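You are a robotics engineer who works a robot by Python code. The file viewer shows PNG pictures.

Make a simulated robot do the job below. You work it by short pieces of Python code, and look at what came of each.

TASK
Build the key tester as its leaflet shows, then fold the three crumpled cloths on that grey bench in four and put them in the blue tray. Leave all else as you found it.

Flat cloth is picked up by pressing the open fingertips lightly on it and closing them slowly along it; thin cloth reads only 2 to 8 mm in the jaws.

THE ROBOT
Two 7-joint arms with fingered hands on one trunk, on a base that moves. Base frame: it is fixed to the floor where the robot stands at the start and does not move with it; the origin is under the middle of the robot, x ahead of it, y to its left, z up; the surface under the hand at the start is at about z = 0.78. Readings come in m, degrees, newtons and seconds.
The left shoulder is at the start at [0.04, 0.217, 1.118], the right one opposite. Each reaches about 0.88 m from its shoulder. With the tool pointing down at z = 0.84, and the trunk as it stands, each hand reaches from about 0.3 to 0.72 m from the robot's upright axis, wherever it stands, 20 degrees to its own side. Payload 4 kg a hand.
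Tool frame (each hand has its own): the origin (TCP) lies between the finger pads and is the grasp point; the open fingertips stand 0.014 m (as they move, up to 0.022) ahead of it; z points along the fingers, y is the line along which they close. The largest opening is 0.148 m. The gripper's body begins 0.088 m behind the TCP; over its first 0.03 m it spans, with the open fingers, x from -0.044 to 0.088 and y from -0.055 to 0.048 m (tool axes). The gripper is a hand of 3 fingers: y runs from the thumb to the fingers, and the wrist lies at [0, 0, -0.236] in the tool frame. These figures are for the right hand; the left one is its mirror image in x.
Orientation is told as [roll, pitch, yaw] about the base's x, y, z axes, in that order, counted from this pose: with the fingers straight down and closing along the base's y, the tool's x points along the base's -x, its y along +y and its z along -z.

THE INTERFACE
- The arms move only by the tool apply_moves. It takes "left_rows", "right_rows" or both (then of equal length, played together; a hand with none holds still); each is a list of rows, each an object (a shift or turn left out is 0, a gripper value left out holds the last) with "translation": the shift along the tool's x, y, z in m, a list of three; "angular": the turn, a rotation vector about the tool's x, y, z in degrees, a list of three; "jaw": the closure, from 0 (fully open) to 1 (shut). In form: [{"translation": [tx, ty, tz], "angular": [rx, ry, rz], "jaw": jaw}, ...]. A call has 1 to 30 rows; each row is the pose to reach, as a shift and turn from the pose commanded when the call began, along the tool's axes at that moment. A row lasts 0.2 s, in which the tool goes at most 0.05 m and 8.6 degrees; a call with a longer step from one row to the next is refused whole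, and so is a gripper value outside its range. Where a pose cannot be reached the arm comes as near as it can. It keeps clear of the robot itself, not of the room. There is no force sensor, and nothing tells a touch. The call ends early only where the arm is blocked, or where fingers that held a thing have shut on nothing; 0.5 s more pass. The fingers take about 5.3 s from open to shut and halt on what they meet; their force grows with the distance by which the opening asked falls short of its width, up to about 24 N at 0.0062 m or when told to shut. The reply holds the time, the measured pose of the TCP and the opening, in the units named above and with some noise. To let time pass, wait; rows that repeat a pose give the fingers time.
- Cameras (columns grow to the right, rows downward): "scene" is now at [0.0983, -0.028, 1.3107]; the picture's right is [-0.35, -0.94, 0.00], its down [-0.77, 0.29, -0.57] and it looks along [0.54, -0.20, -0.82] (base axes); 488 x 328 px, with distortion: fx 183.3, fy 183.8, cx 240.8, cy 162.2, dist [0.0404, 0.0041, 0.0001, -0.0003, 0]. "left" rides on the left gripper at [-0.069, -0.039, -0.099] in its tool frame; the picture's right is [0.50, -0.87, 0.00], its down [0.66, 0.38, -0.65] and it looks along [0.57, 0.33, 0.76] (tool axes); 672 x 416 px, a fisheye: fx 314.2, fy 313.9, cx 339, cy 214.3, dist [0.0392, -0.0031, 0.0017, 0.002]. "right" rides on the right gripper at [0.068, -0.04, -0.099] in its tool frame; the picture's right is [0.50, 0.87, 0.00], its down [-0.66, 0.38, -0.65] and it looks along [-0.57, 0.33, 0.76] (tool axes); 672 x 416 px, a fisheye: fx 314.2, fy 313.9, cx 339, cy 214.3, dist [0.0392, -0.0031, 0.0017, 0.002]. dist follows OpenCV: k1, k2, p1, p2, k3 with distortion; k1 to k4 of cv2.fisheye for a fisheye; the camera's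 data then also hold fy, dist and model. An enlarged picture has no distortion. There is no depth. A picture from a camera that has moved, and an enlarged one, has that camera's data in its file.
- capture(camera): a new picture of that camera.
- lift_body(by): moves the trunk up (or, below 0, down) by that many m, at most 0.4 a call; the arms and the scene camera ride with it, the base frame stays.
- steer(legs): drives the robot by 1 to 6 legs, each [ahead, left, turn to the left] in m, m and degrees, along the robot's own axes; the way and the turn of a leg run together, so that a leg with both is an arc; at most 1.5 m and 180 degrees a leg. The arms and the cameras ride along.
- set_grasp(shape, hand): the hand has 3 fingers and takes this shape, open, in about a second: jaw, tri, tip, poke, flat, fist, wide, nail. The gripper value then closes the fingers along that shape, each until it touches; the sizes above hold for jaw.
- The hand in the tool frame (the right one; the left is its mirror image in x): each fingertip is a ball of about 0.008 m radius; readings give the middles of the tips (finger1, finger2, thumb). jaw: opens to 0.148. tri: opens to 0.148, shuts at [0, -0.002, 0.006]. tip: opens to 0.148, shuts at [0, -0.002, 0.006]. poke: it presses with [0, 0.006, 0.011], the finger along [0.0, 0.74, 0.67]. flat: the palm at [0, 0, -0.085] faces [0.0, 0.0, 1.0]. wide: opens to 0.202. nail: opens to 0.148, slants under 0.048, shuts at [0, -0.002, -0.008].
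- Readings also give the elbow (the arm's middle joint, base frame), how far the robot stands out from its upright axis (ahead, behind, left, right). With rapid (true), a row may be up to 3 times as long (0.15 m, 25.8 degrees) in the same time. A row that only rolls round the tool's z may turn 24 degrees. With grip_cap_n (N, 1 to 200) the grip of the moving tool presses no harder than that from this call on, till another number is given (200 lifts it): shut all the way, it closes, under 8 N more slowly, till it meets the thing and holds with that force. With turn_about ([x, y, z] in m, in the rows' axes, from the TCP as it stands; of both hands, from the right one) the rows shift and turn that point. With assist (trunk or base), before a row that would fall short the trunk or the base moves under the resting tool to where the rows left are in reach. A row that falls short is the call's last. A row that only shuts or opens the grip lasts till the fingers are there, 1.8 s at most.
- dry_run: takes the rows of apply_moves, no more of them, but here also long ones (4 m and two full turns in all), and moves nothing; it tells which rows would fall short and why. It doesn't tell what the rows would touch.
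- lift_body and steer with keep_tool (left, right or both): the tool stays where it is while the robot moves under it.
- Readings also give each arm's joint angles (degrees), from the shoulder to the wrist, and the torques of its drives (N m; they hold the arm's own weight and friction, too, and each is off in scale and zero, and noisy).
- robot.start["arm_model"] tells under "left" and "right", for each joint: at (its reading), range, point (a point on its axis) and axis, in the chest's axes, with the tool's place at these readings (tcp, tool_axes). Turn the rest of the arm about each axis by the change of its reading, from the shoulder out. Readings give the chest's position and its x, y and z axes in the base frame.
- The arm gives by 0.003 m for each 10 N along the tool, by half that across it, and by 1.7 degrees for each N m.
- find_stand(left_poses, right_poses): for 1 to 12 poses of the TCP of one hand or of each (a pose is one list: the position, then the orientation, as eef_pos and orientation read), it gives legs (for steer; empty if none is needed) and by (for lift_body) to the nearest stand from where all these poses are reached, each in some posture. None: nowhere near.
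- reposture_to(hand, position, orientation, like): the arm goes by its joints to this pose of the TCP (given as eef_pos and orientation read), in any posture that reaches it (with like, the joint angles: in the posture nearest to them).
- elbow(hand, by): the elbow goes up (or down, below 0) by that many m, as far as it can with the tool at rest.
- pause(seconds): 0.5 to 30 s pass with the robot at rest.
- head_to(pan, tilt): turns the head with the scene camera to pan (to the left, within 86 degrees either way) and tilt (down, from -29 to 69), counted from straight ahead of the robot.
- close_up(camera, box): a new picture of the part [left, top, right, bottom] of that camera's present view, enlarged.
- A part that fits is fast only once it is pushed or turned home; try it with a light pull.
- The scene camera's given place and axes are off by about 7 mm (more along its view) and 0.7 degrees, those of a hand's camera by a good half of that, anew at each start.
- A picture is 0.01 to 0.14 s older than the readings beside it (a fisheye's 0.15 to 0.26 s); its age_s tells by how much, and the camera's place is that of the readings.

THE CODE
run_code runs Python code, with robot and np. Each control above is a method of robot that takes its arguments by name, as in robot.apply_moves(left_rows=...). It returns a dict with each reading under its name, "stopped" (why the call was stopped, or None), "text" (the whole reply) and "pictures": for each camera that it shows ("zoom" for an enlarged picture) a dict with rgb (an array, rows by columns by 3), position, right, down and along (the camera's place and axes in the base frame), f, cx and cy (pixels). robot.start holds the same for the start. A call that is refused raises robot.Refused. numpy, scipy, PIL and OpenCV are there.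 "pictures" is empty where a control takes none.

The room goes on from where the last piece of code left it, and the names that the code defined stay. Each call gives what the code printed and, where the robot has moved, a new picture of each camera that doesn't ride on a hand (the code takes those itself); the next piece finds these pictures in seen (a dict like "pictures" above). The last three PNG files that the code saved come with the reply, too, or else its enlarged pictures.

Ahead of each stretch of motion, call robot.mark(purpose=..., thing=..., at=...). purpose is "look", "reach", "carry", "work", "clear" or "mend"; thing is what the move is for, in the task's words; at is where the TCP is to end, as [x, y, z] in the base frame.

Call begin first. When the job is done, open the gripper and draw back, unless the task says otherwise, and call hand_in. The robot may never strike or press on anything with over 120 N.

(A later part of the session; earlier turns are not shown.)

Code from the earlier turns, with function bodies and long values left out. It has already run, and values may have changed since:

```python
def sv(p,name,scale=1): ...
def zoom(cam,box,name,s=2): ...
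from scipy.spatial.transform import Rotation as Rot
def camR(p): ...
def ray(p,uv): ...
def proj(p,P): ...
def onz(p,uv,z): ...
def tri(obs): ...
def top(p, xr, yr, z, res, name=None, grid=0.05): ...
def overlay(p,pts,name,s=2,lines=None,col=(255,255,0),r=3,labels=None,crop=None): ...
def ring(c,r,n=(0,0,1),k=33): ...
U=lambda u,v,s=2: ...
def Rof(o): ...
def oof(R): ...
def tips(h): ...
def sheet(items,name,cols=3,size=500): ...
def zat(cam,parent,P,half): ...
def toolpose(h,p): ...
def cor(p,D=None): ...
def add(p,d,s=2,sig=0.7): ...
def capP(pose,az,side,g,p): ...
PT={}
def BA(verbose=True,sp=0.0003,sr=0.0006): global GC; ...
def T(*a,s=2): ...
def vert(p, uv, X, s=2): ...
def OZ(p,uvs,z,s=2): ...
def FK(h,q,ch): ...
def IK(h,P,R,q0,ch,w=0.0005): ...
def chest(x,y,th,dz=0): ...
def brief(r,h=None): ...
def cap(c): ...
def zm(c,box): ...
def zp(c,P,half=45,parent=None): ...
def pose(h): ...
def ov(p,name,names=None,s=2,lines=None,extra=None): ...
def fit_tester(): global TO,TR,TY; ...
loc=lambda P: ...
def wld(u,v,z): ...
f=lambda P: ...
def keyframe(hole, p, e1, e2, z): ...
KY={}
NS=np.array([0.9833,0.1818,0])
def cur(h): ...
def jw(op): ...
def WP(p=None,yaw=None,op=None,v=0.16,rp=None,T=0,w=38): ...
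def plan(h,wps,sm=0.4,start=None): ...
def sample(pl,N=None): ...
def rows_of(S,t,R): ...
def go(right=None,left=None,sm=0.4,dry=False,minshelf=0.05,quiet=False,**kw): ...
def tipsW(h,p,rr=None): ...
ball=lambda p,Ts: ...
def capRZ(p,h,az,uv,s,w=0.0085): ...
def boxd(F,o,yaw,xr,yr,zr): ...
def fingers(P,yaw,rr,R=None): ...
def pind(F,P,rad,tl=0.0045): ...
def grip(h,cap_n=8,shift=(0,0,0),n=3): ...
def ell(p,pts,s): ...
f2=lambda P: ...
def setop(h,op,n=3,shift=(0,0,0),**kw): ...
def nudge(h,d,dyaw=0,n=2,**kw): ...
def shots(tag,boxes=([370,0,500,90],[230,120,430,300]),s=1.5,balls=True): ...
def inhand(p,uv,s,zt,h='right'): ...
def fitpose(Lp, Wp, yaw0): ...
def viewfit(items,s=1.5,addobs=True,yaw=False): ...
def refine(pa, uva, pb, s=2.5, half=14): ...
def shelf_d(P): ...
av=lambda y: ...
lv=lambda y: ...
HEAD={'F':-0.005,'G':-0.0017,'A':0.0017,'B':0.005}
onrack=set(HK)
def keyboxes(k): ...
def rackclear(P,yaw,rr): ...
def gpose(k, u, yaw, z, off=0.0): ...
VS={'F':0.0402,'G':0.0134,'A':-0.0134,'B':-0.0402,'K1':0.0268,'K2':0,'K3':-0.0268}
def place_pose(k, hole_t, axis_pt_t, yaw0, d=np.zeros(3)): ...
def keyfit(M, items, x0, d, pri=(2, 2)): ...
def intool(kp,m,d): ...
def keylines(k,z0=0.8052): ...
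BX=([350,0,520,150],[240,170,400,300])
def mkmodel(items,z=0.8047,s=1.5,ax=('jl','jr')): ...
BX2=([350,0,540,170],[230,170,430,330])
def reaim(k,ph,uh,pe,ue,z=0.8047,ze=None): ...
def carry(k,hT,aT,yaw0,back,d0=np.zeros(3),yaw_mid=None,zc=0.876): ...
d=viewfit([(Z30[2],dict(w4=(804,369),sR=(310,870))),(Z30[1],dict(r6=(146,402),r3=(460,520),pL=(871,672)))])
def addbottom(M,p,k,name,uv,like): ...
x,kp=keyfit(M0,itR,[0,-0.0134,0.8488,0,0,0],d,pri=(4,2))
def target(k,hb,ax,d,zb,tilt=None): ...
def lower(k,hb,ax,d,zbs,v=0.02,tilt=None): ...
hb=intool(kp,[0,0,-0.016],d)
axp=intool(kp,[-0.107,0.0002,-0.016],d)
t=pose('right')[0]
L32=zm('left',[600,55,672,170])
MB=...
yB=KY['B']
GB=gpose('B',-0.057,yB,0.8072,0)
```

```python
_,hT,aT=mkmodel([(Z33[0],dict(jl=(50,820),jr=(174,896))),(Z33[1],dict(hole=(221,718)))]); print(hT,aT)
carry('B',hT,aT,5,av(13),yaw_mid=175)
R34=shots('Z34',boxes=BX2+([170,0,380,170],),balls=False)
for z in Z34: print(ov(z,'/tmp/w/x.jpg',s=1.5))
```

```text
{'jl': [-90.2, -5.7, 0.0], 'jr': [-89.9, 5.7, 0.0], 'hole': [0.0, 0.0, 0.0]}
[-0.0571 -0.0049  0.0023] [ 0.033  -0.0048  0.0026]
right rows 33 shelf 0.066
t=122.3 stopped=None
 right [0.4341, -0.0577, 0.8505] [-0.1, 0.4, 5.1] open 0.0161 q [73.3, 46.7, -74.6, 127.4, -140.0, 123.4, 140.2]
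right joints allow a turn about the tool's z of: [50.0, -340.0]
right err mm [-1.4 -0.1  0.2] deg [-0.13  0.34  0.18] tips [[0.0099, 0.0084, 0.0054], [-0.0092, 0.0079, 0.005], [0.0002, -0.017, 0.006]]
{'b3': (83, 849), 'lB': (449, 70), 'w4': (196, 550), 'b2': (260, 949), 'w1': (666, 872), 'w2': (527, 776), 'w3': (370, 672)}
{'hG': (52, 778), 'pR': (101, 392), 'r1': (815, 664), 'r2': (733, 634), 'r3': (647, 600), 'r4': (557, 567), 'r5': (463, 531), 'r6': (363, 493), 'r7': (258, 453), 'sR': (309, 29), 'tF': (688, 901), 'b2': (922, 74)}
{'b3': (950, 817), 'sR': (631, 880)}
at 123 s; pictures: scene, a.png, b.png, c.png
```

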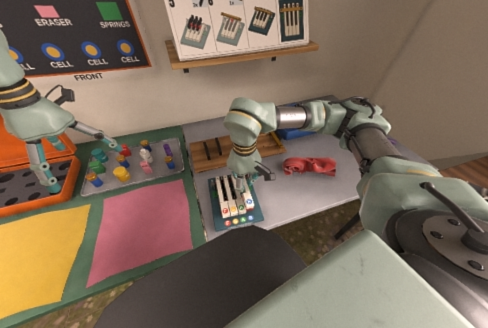

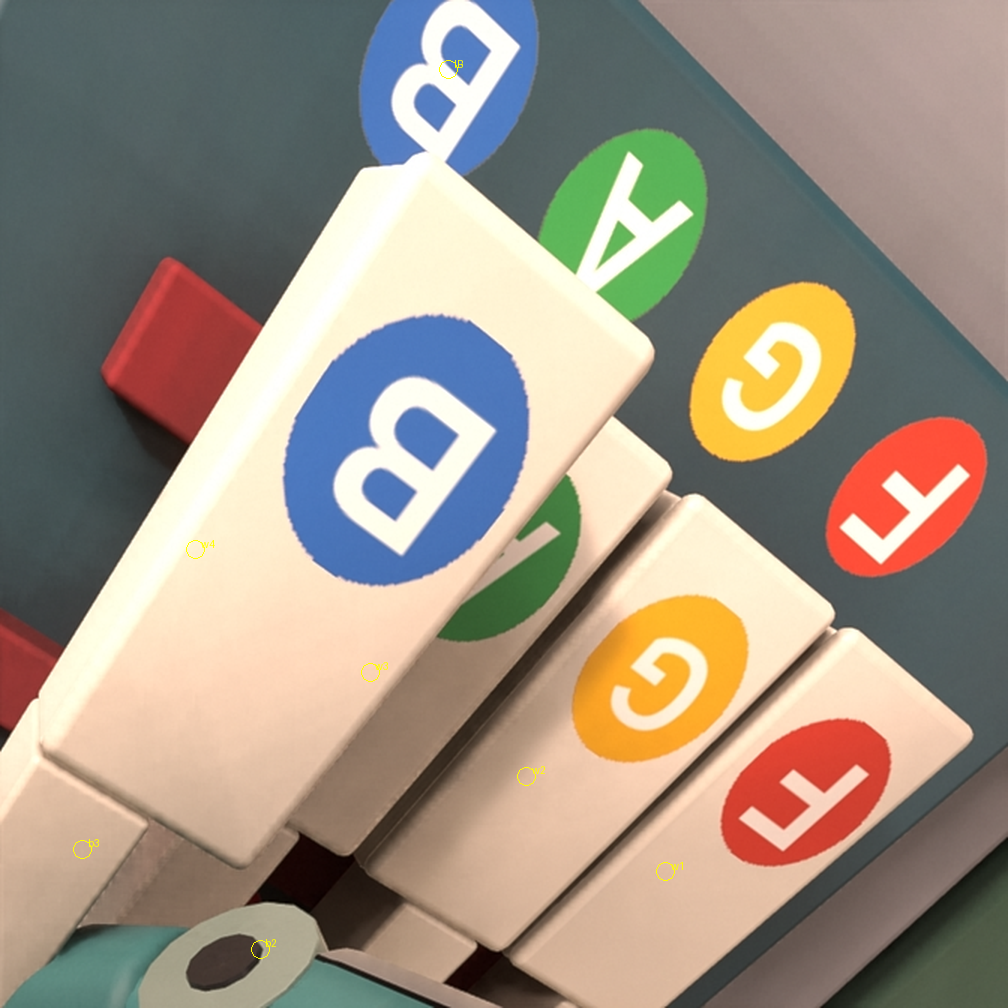

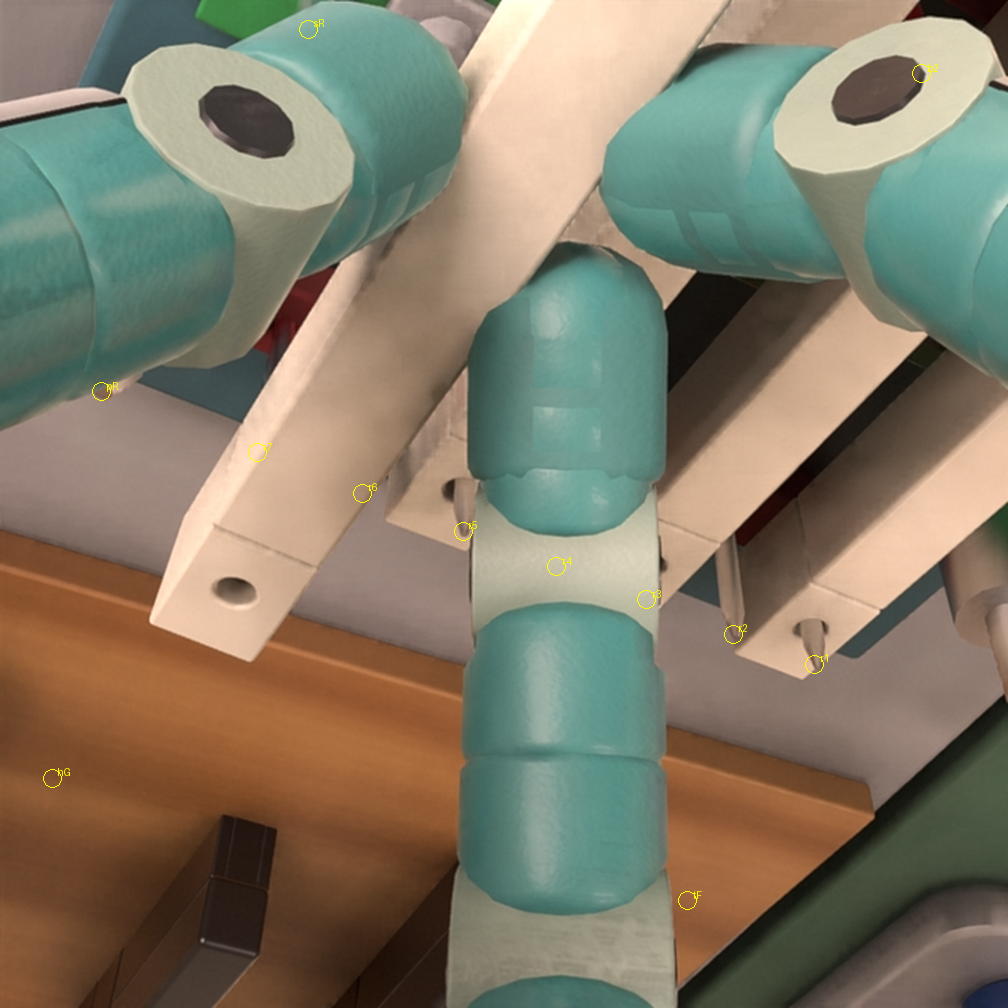

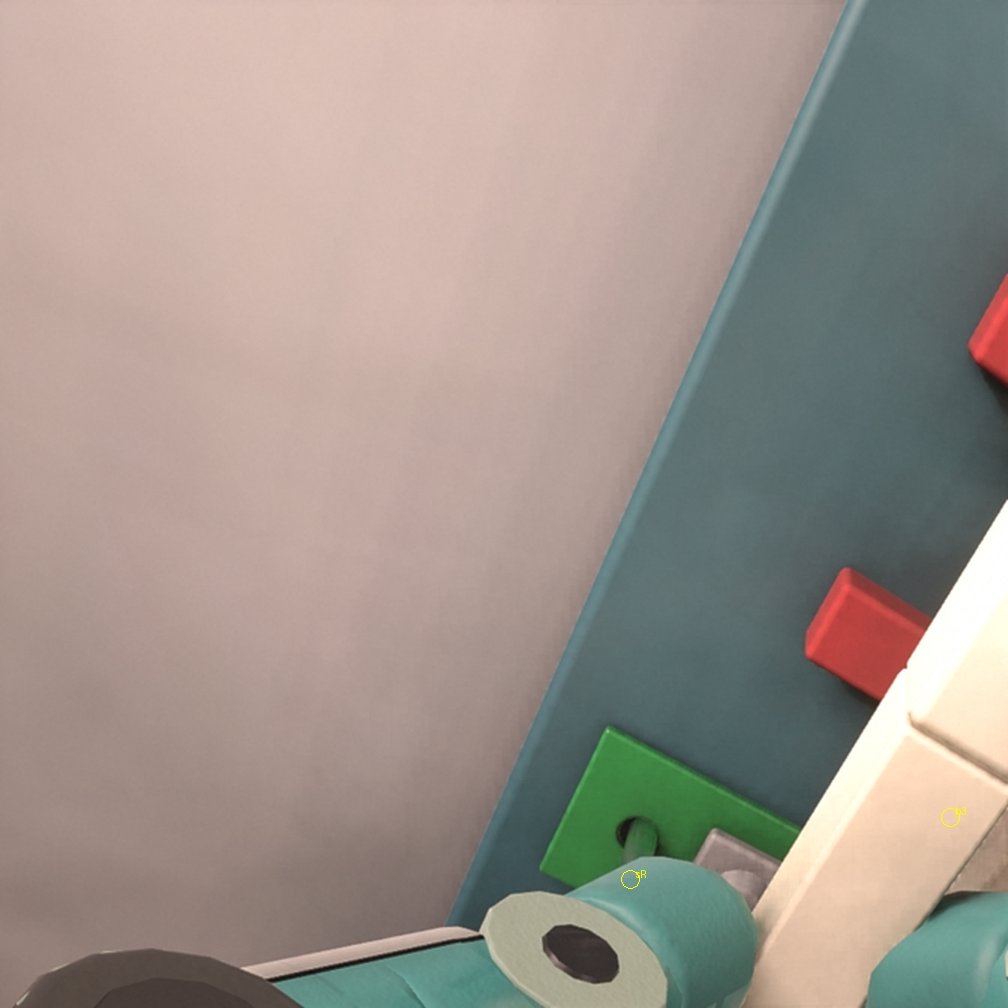

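```python
d=viewfit([(Z34[0],dict(lB=(449,68))),(Z34[1],dict(r5=(463,533),r2=(734,636),r1=(815,666)))])
itR=[(Z34[0],1.5,1.2,dict(lab=(406,450),jl=(42,757),jr=(149,824),hr=(244,867),fr=(656,354),fl=(425,152),flb=(361,169))),(Z34[1],1.5,1.2,dict(hole=(234,592),rl=(150,622),rr=(251,662),sl=(214,524),sr=(319,568),rlb=(182,516)))]
x,kp=keyfit(MB,itR,[0,-0.0402,0.8488,0,0,0],d,pri=(4,2))
print('hole bottom',kp([0,0,-0.016])*1e3,'slot',kp([-0.107,HEAD['B'],-0.016])*1e3,loc(PT['r7'])*1e3,loc(PT['w4'])*1e3)
def lower(k,hb,ax,d,zbs,v=0.02,tilt=None,g0=0.8):
    for i,zb in enumerate(zbs):
        P,yw,rp=target(k,hb,ax,d,zb,tilt if i==0 else None); t,R,o=cur('right')
        if i>0: P[:2]=t[:2]+0.45*(P[:2]-t[:2]); yw=o[2]+0.6*(yw-o[2])
        elif tilt is None: P[:2]=t[:2]+g0*(P[:2]-t[:2])
        w=[WP(np.r_[P[:2],max(P[2],t[2]-0.002)],yw,rp=rp,v=v,w=10),WP(P,v=v)]
        go(right=w,sm=0.2,quiet=True)
        t,R=pose('right'); e=(loc(t+R@hb-d)-[0,VS[k],0])*1e3; e2=(loc(t+R@ax-d)-[0,VS[k],0])*1e3; print('  hole bottom now',np.round(e,1),'axis pt',np.round(e2,1))
        if np.hypot(*e[:2])>1.2 or abs(e2[1])>1.2: print('  off line, stopped'); break
assert abs(x[3])<6 and abs(x[4])<2.5
hb=intool(kp,[0,0,-0.016],d); axp=intool(kp,[-0.107,0.0002,-0.016],d)
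lower('B',hb,axp,d,[0.8285,0.8115],tilt=[-0.7*x[3],-0.6*x[4]])
robot.pause(seconds=0.5)
R35=shots('Z35',boxes=BX2,balls=False)
```

```text
view offset mm [-0.07 -0.07  0.35] rms mm 0.05
hole uvz mm [ -1.7 -40.1 848.3] rpy [ 3.49 -0.47  0.15] sd [0.06 0.09 0.13] [0.48 0.16 0.07] maxres 3.3
hole bottom [ -1.5492 -39.1017 832.3472] slot [-108.5606  -34.389   831.7667] [ -0.0207 -40.2121 827.0264] [-106.7926  -35.2619  815.0175]
t=123.8 stopped=None
 right [0.4363, -0.0575, 0.8473] [-2.6, 0.7, 5.1] open 0.0161 q [74.7, 45.2, -76.9, 125.9, -140.9, 125.2, 139.5]
right joints allow a turn about the tool's z of: [50.0, -340.0]
right err mm [0.4 0.3 0.5] deg [-0.06  0.04  0.06] tips [[0.0099, 0.0084, 0.0054], [-0.0092, 0.0079, 0.005], [0.0002, -0.017, 0.006]]
  hole bottom now [  0.5   0.3 829. ] axis pt [-106.5    0.2  828.7]
t=125.3 stopped=None
 right [0.4357, -0.0576, 0.8302] [-2.7, 0.3, 4.6] open 0.0163 q [72.5, 45.1, -77.7, 125.8, -143.0, 123.7, 140.7]
right joints allow a turn about the tool's z of: [50.0, -340.0]
right err mm [-0.4  0.1  0.4] deg [-0.13 -0.42 -0.48] tips [[0.0096, 0.0078, 0.0041], [-0.009, 0.0083, 0.004], [0.0002, -0.017, 0.006]]
  hole bottom now [ -0.   -0.2 812.4] axis pt [-107.     0.6  811.3]
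at 126 s; pictures: scene, a.png, b.png
```

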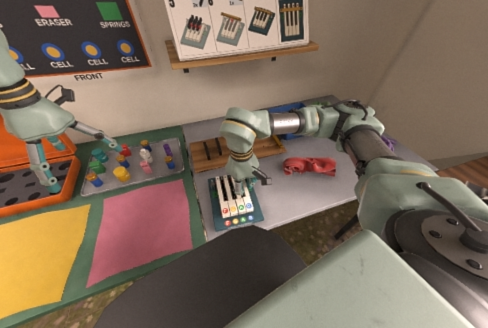

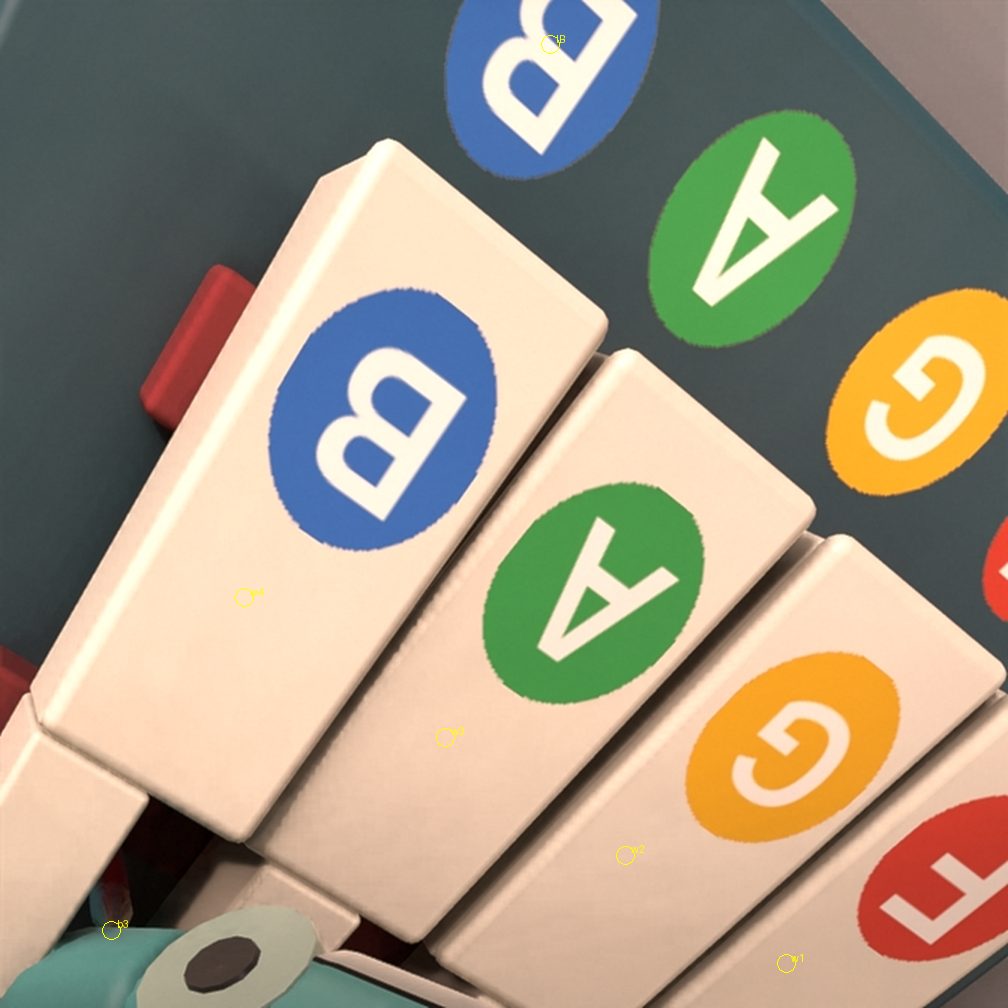

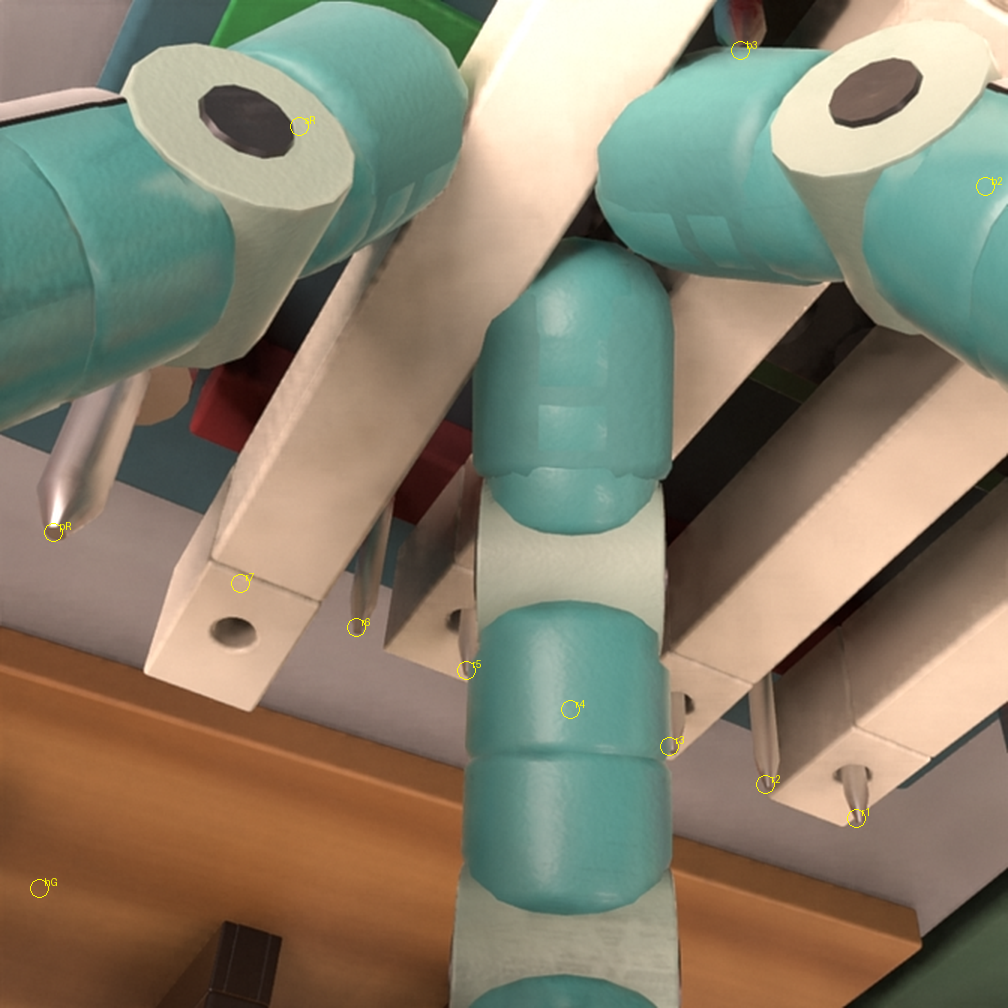

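```python
d=viewfit([(Z35[0],dict(lB=(551,46))),(Z35[1],dict(r5=(467,672),r2=(766,786),r1=(857,820),r6=(357,629)))],addobs=False)
itR=[(Z35[0],1.5,1.2,dict(lab=(383,419),jl=(41,730),jr=(149,797),hr=(240,841),fr=(609,326),fl=(388,139),flb=(320,178))),(Z35[1],1.5,1.2,dict(hole=(233,634),rl=(145,669),rr=(251,711),sl=(212,558),sr=(320,602),rlb=(175,565)))]
x,kp=keyfit(MB,itR,[0,-0.0402,0.833,0,-4,0],d,pri=(6,8))
print('hole bottom',kp([0,0,-0.016])*1e3,'slot',kp([-0.107,HEAD['B'],-0.016])*1e3,'front',kp([-0.125,HEAD['B'],-0.016])*1e3)
L35=zm('left',[615,50,672,165]); ov(L35,'a.png',s=2,extra=[wld(*kp([0,0,0]))])
S35=zp('scene',[PT['pR'],PT['lB'],PT['w1']],8); ov(S35,'b.png',s=2.5)
```

```text
view offset mm [0.06 0.09 0.13] rms mm 0.03
hole uvz mm [ -1.7 -40.1 834.5] rpy [ 1.29 -6.56  0.34] sd [0.08 0.09 0.15] [0.49 0.15 0.06] maxres 4.6
hole bottom [  0.1304 -39.7732 818.6212] slot [-106.2086  -35.4031  806.5   ] front [-124.0902  -35.5088  804.442 ]
at 126 s; pictures: a.png, b.png
```

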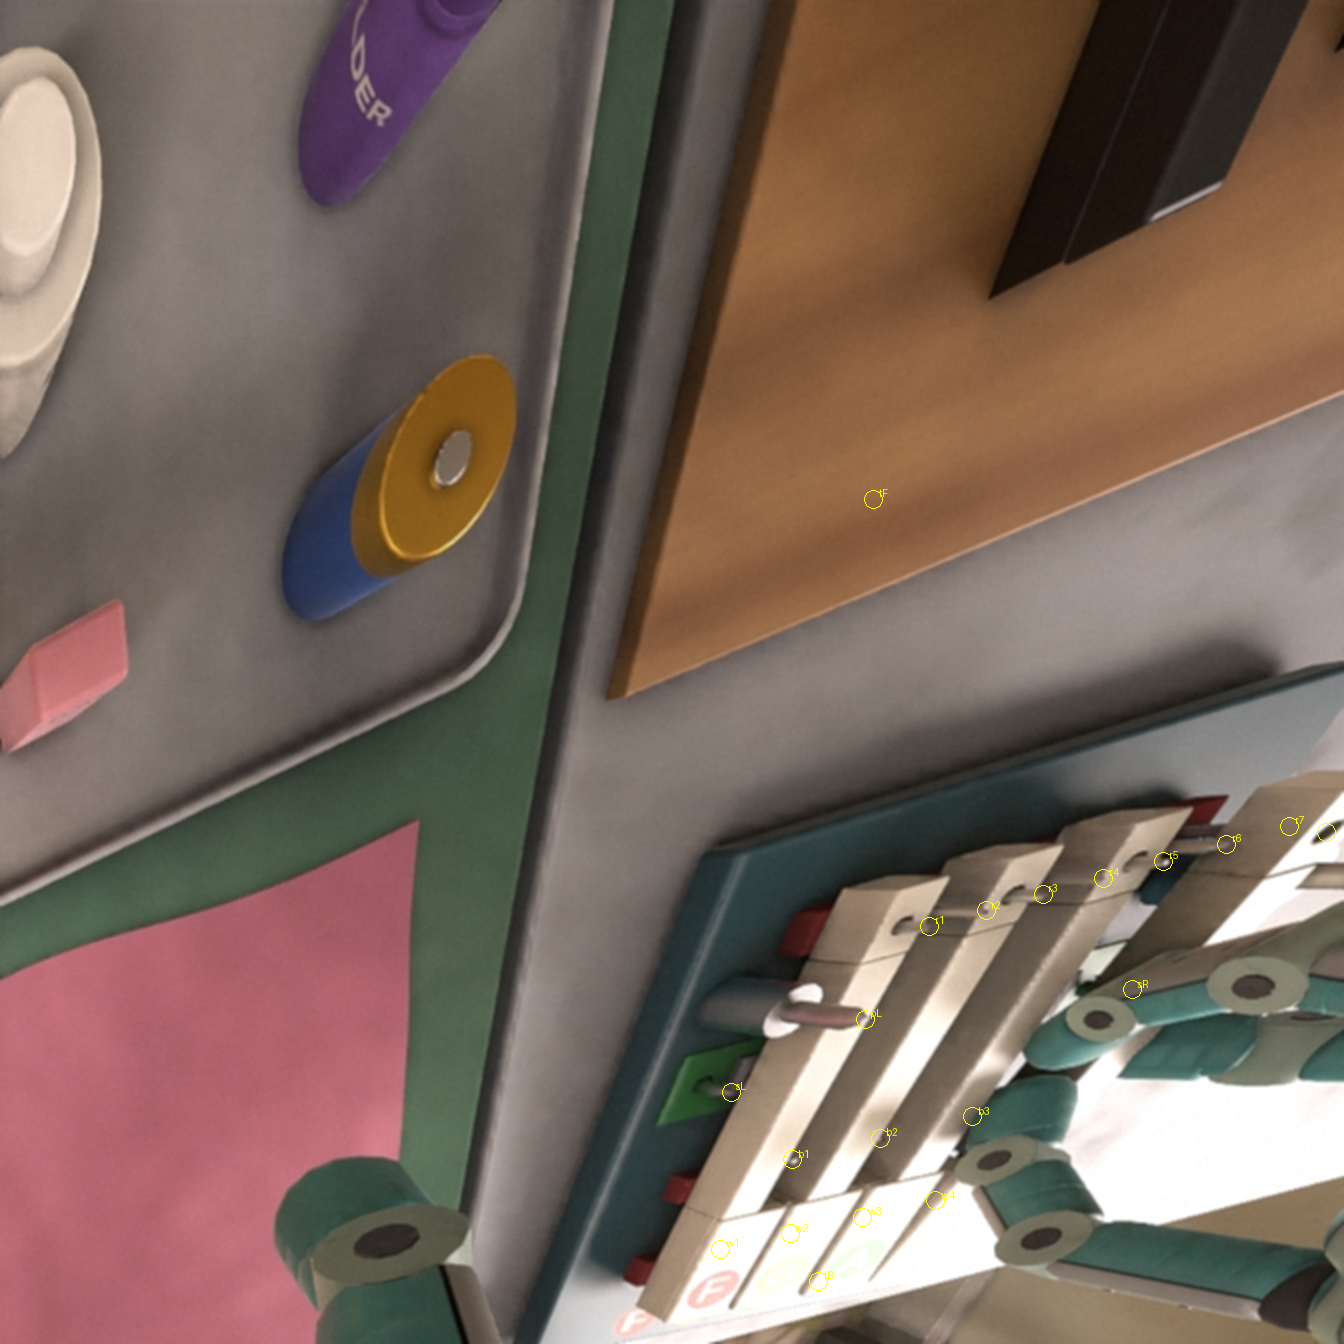

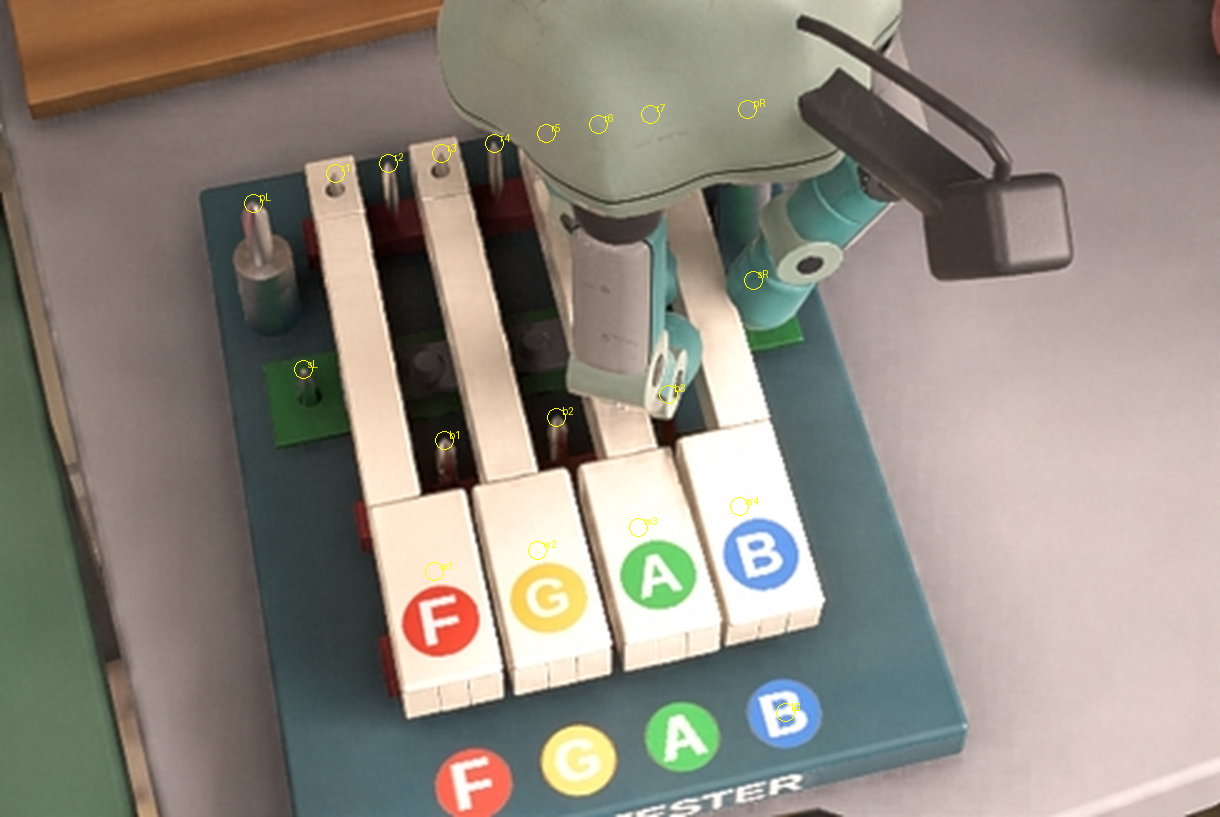

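```python
t=pose('right')[0]; onrack.discard('B')
go(right=[WP(t+[0,0,-0.002],v=0.01)],sm=0.2,quiet=True)
robot.mark(purpose='clear',thing='key B',at=(t+[0,0,0.04]).tolist())
go(right=[WP(op=0.0235),WP(T=0.5),WP(t+[0,0,0.04],5,v=0.07)],sm=0.2)
robot.pause(seconds=0.5)
KL=keylines('F')+keylines('G')+keylines('A')+keylines('B')
L36=zm('left',[615,50,672,165]); ov(L36,'a.png',s=2,lines=KL)
Z36=zm('right',[230,130,430,330]); ov(Z36,'b.png',s=1.5,lines=KL)
```

```text
t=126.5 stopped=None
 right [0.4359, -0.0575, 0.828] [-2.7, 0.3, 4.6] open 0.0159 q [72.2, 45.1, -77.8, 125.7, -143.2, 123.5, 140.7]
right joints allow a turn about the tool's z of: [50.0, -340.0]
right err mm [ 0.3  0.  -0.4] deg [-0.01  0.02 -0.03] tips [[0.0096, 0.0078, 0.0041], [-0.0087, 0.0063, 0.0044], [0.0002, -0.017, 0.006]]
right rows 9 shelf 0.265
t=129.2 stopped=None
 right [0.436, -0.0575, 0.8703] [0.0, 0.2, 5.2] open 0.0223 q [75.8, 46.7, -73.6, 127.5, -138.3, 125.3, 139.3]
right joints allow a turn about the tool's z of: [50.0, -330.0]
right err mm [0.3 0.1 0. ] deg [0.01 0.1  0.16] tips [[0.0166, 0.01, 0.0051], [-0.0156, 0.01, 0.0062], [0.0005, -0.0205, 0.0055]]
at 130 s; pictures: scene, a.png, b.png
```

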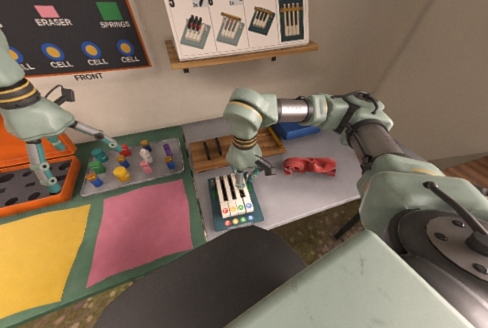

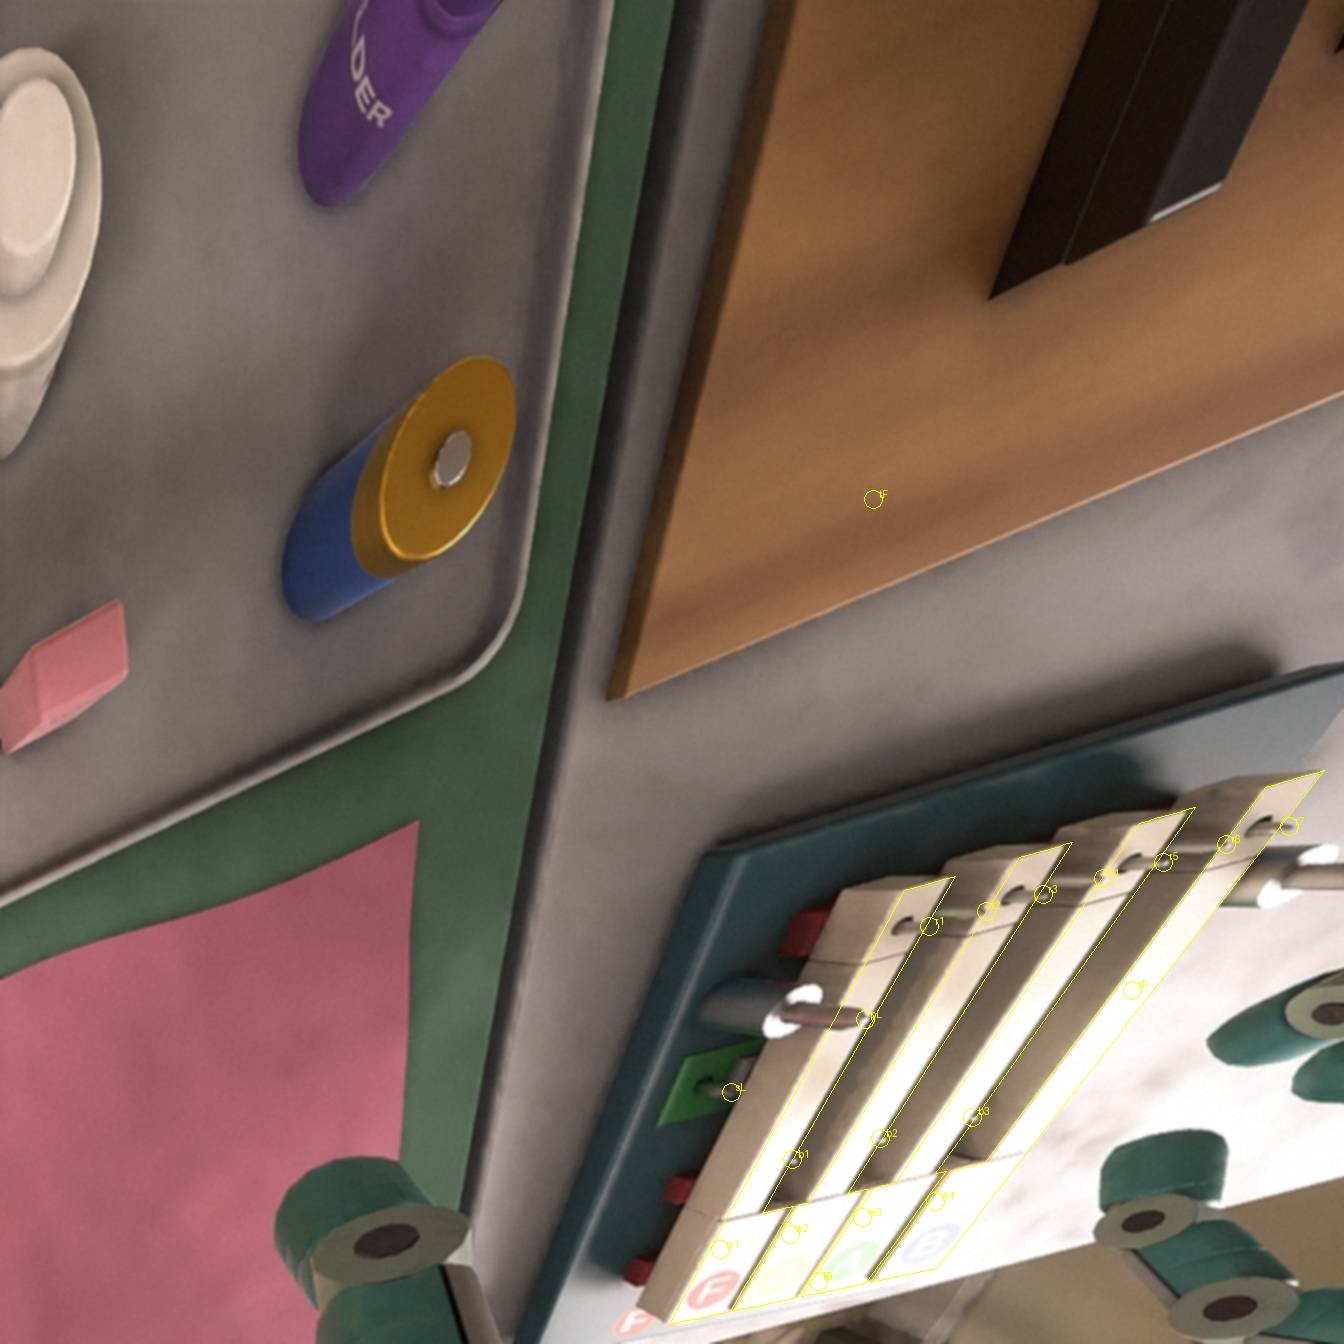

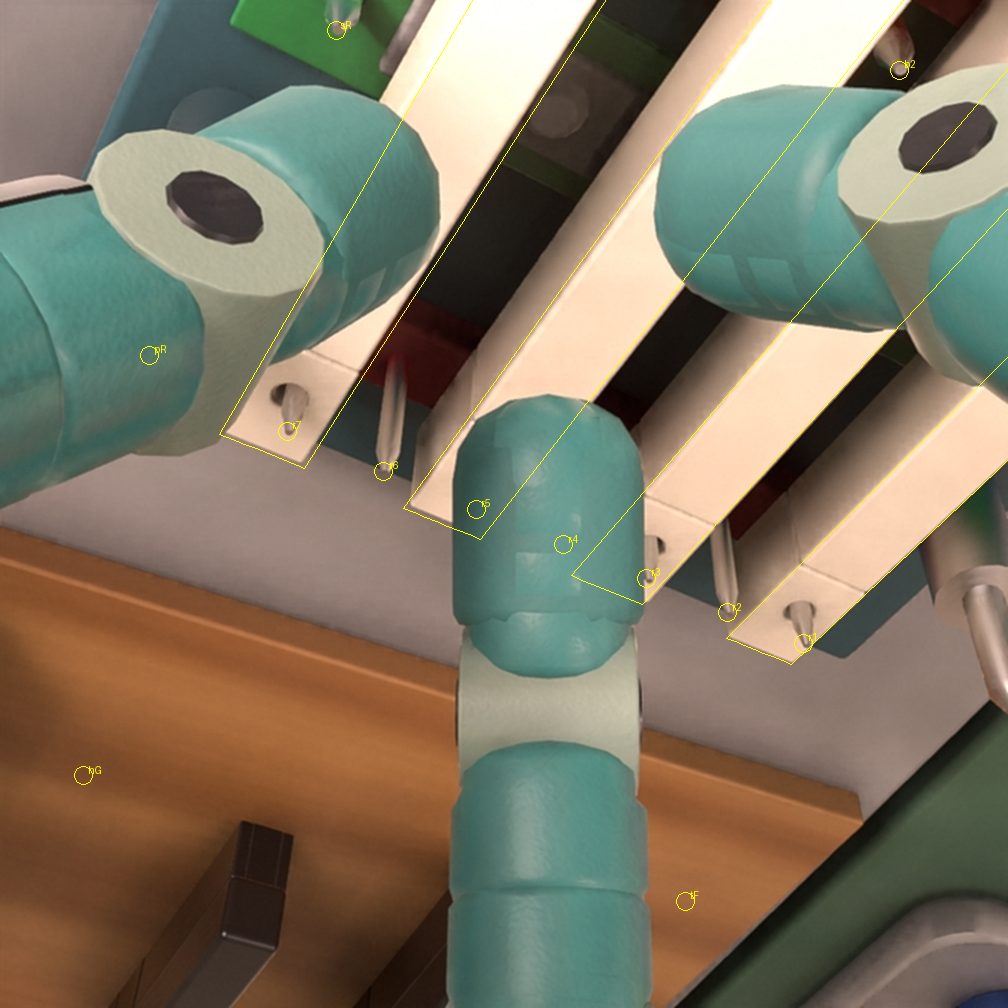

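```python
y1=KY['K1']; G1=gpose('K1',-0.054,y1,0.8173,0); print(G1@NS,rackclear(G1,y1,0.0205))
robot.mark(purpose='reach',thing='black key',at=G1.tolist())
go(right=[WP(G1-0.045*av(9)+[0,0,0.05],y1,0.025,v=0.16),WP(G1-0.005*av(9)+[0,0,0.018],v=0.06)])
robot.pause(seconds=0.5)
BK=([330,30,470,170],[240,170,400,300])
R37=shots('Z37',boxes=BK,balls=False)
```

```text
0.6397841647889412 {'K1': [0.7, 0.8, 2.4]}
right rows 13 shelf 0.057
t=132.7 stopped=None
 right [0.6343, 0.0603, 0.8351] [-0.2, 0.2, 8.2] open 0.0246 q [81.4, 21.3, -80.8, 64.6, -136.7, 112.4, 107.2]
right joints allow a turn about the tool's z of: [80.0, -280.0]
right err mm [-0.1  0.5 -0.2] deg [-0.19  0.1  -0.03] tips [[0.0185, 0.0105, 0.0073], [-0.0185, 0.01, 0.0054], [0.0005, -0.0205, 0.0055]]
at 133 s; pictures: scene, a.png, b.png
```

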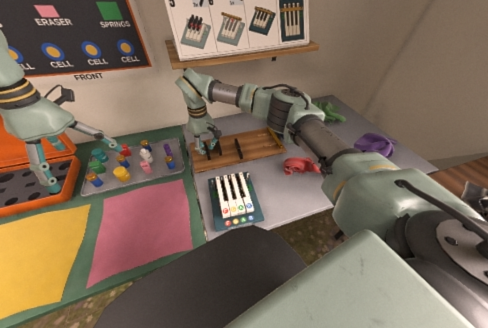

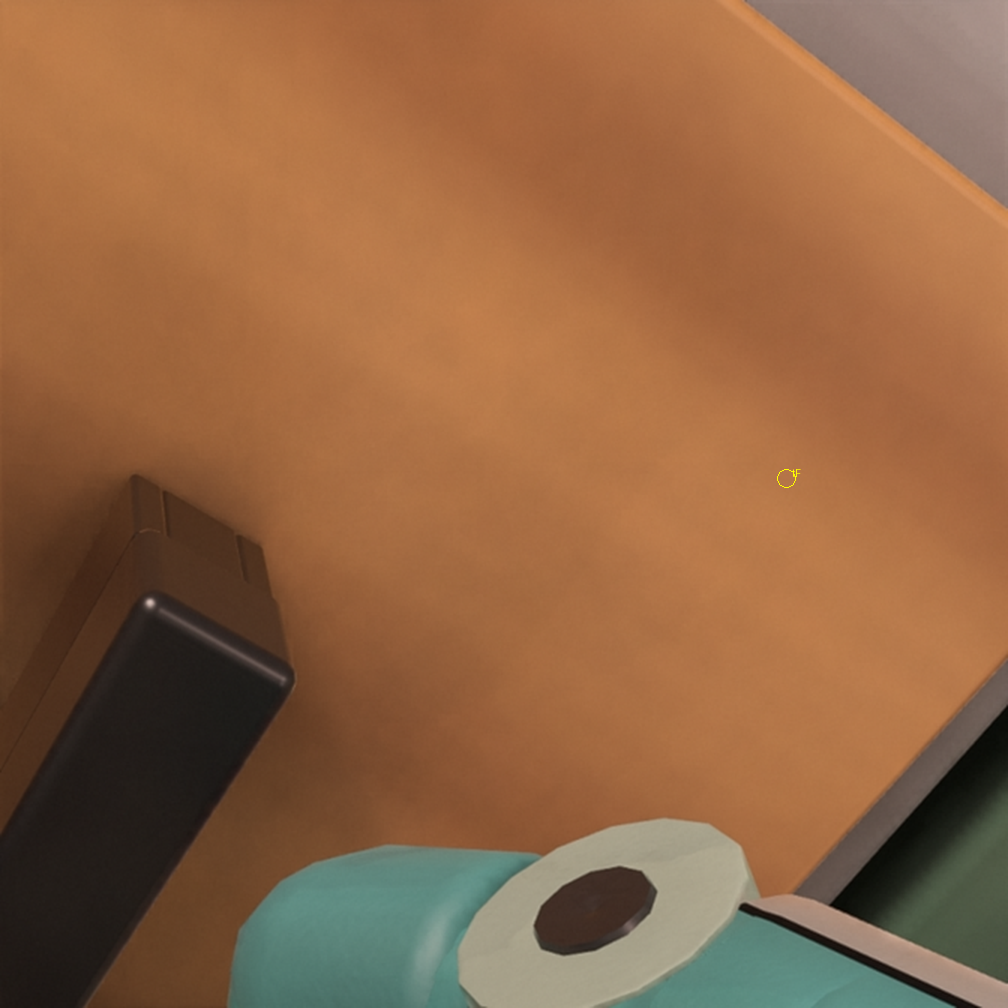

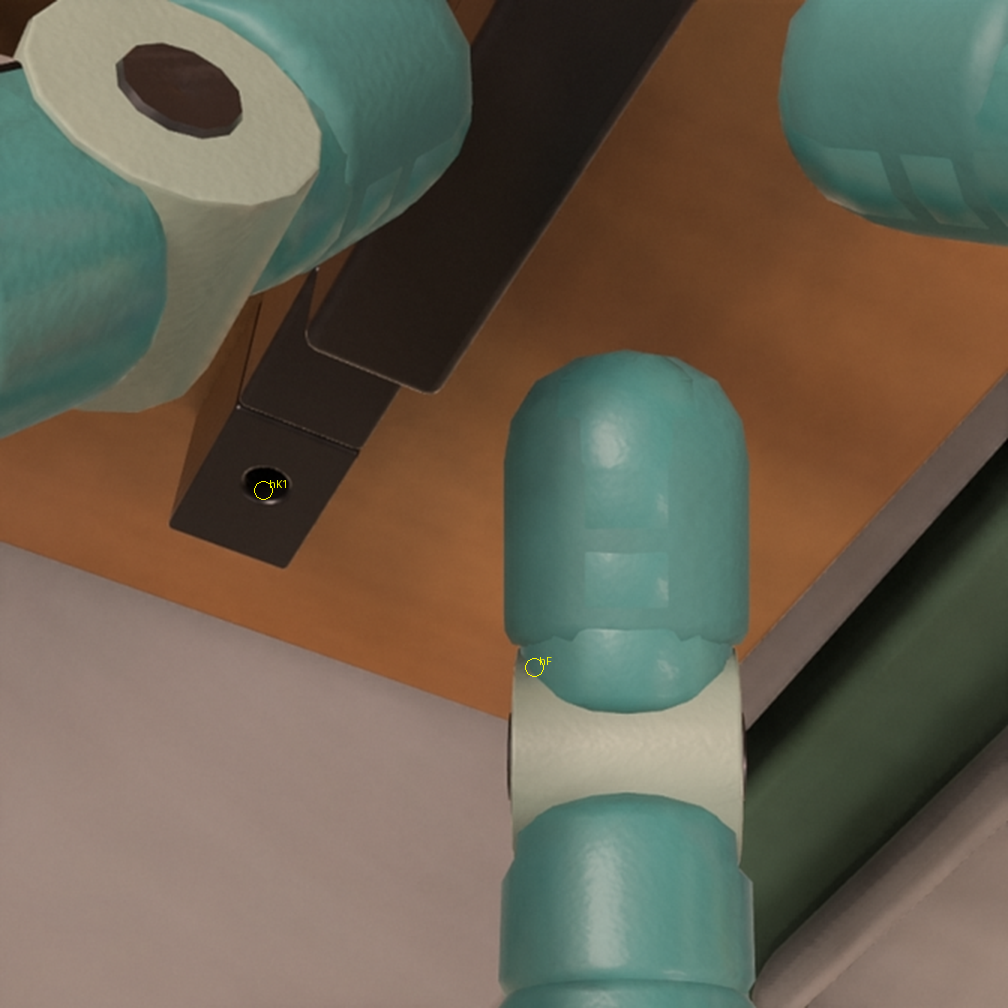

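```python
reaim('K1',Z37[1],(266,485),Z37[0],[(150,603),(286,680)],ze=0.8148)
MK,_,_=mkmodel([(Z37[0],dict(Tfl=(150,603),Tfr=(286,680))),(Z37[1],dict(hole=(266,485),rl=(170,524),rr=(286,569),sl=(239,407),sr=(357,452),Trl=(309,342),Trr=(434,393)))],ax=('Tfl','Tfr'))
addbottom(MK,Z37[0],'K1','flb',(135,475),'fl'); addbottom(MK,Z37[0],'K1','frb',(263,546),'fl')
y1=KY['K1']; G1=gpose('K1',-0.054,y1,0.8173,0)
go(right=[WP(G1+[0,0,0.011],y1,v=0.03),WP(G1,v=0.02)],sm=0.2)
r=setop('right',0.0122,n=4,grip_cap_n=4)
BK=([320,60,440,180],[230,170,400,310])
R38=shots('Z38',boxes=BK,balls=False)
```

```text
K1 moved [-0.9 -0.3  0.2] yaw 8.28 -> 9.19 w 10.4
{'Tfl': [-87.4, -5.2, 10.3], 'Tfr': [-87.4, 5.2, 10.3], 'hole': [0.0, 0.0, 0.0], 'rl': [9.2, -6.0, 0.0], 'rr': [9.6, 6.0, 0.0], 'sl': [-7.9, -5.8, 0.0], 'sr': [-8.0, 5.7, 0.0], 'Trl': [-26.6, -5.4, 10.3], 'Trr': [-26.6, 5.6, 10.3]}
flb [-87.1  -5.5 -15.5]
frb [-87.3   5.6 -15.5]
right rows 6 shelf 0.057
t=134.6 stopped=None
 right [0.6391, 0.06, 0.8179] [0.3, 0.0, 9.1] open 0.0246 q [79.7, 20.9, -80.5, 62.7, -136.7, 109.9, 105.9]
right joints allow a turn about the tool's z of: [80.0, -280.0]
right err mm [0.7 0.4 0.6] deg [ 0.26 -0.04 -0.05] tips [[0.0185, 0.0105, 0.0073], [-0.0185, 0.01, 0.0054], [0.0005, -0.0205, 0.0055]]
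t=135.9 stopped=None
 right [0.6385, 0.0598, 0.8174] [0.3, 0.0, 9.1] open 0.0144 q [79.7, 20.9, -80.5, 62.9, -136.7, 109.8, 106.1]
right joints allow a turn about the tool's z of: [80.0, -280.0]
tips [[0.0111, 0.0088, 0.0051], [-0.0115, 0.0088, 0.0047], [-0.0006, -0.016, 0.0068]] tq [19.44, 0.75, 5.34, 2.18, -0.05, 0.08, -0.11] pose [0.6387 0.0595 0.8174]
at 136 s; pictures: scene, a.png, b.png
```

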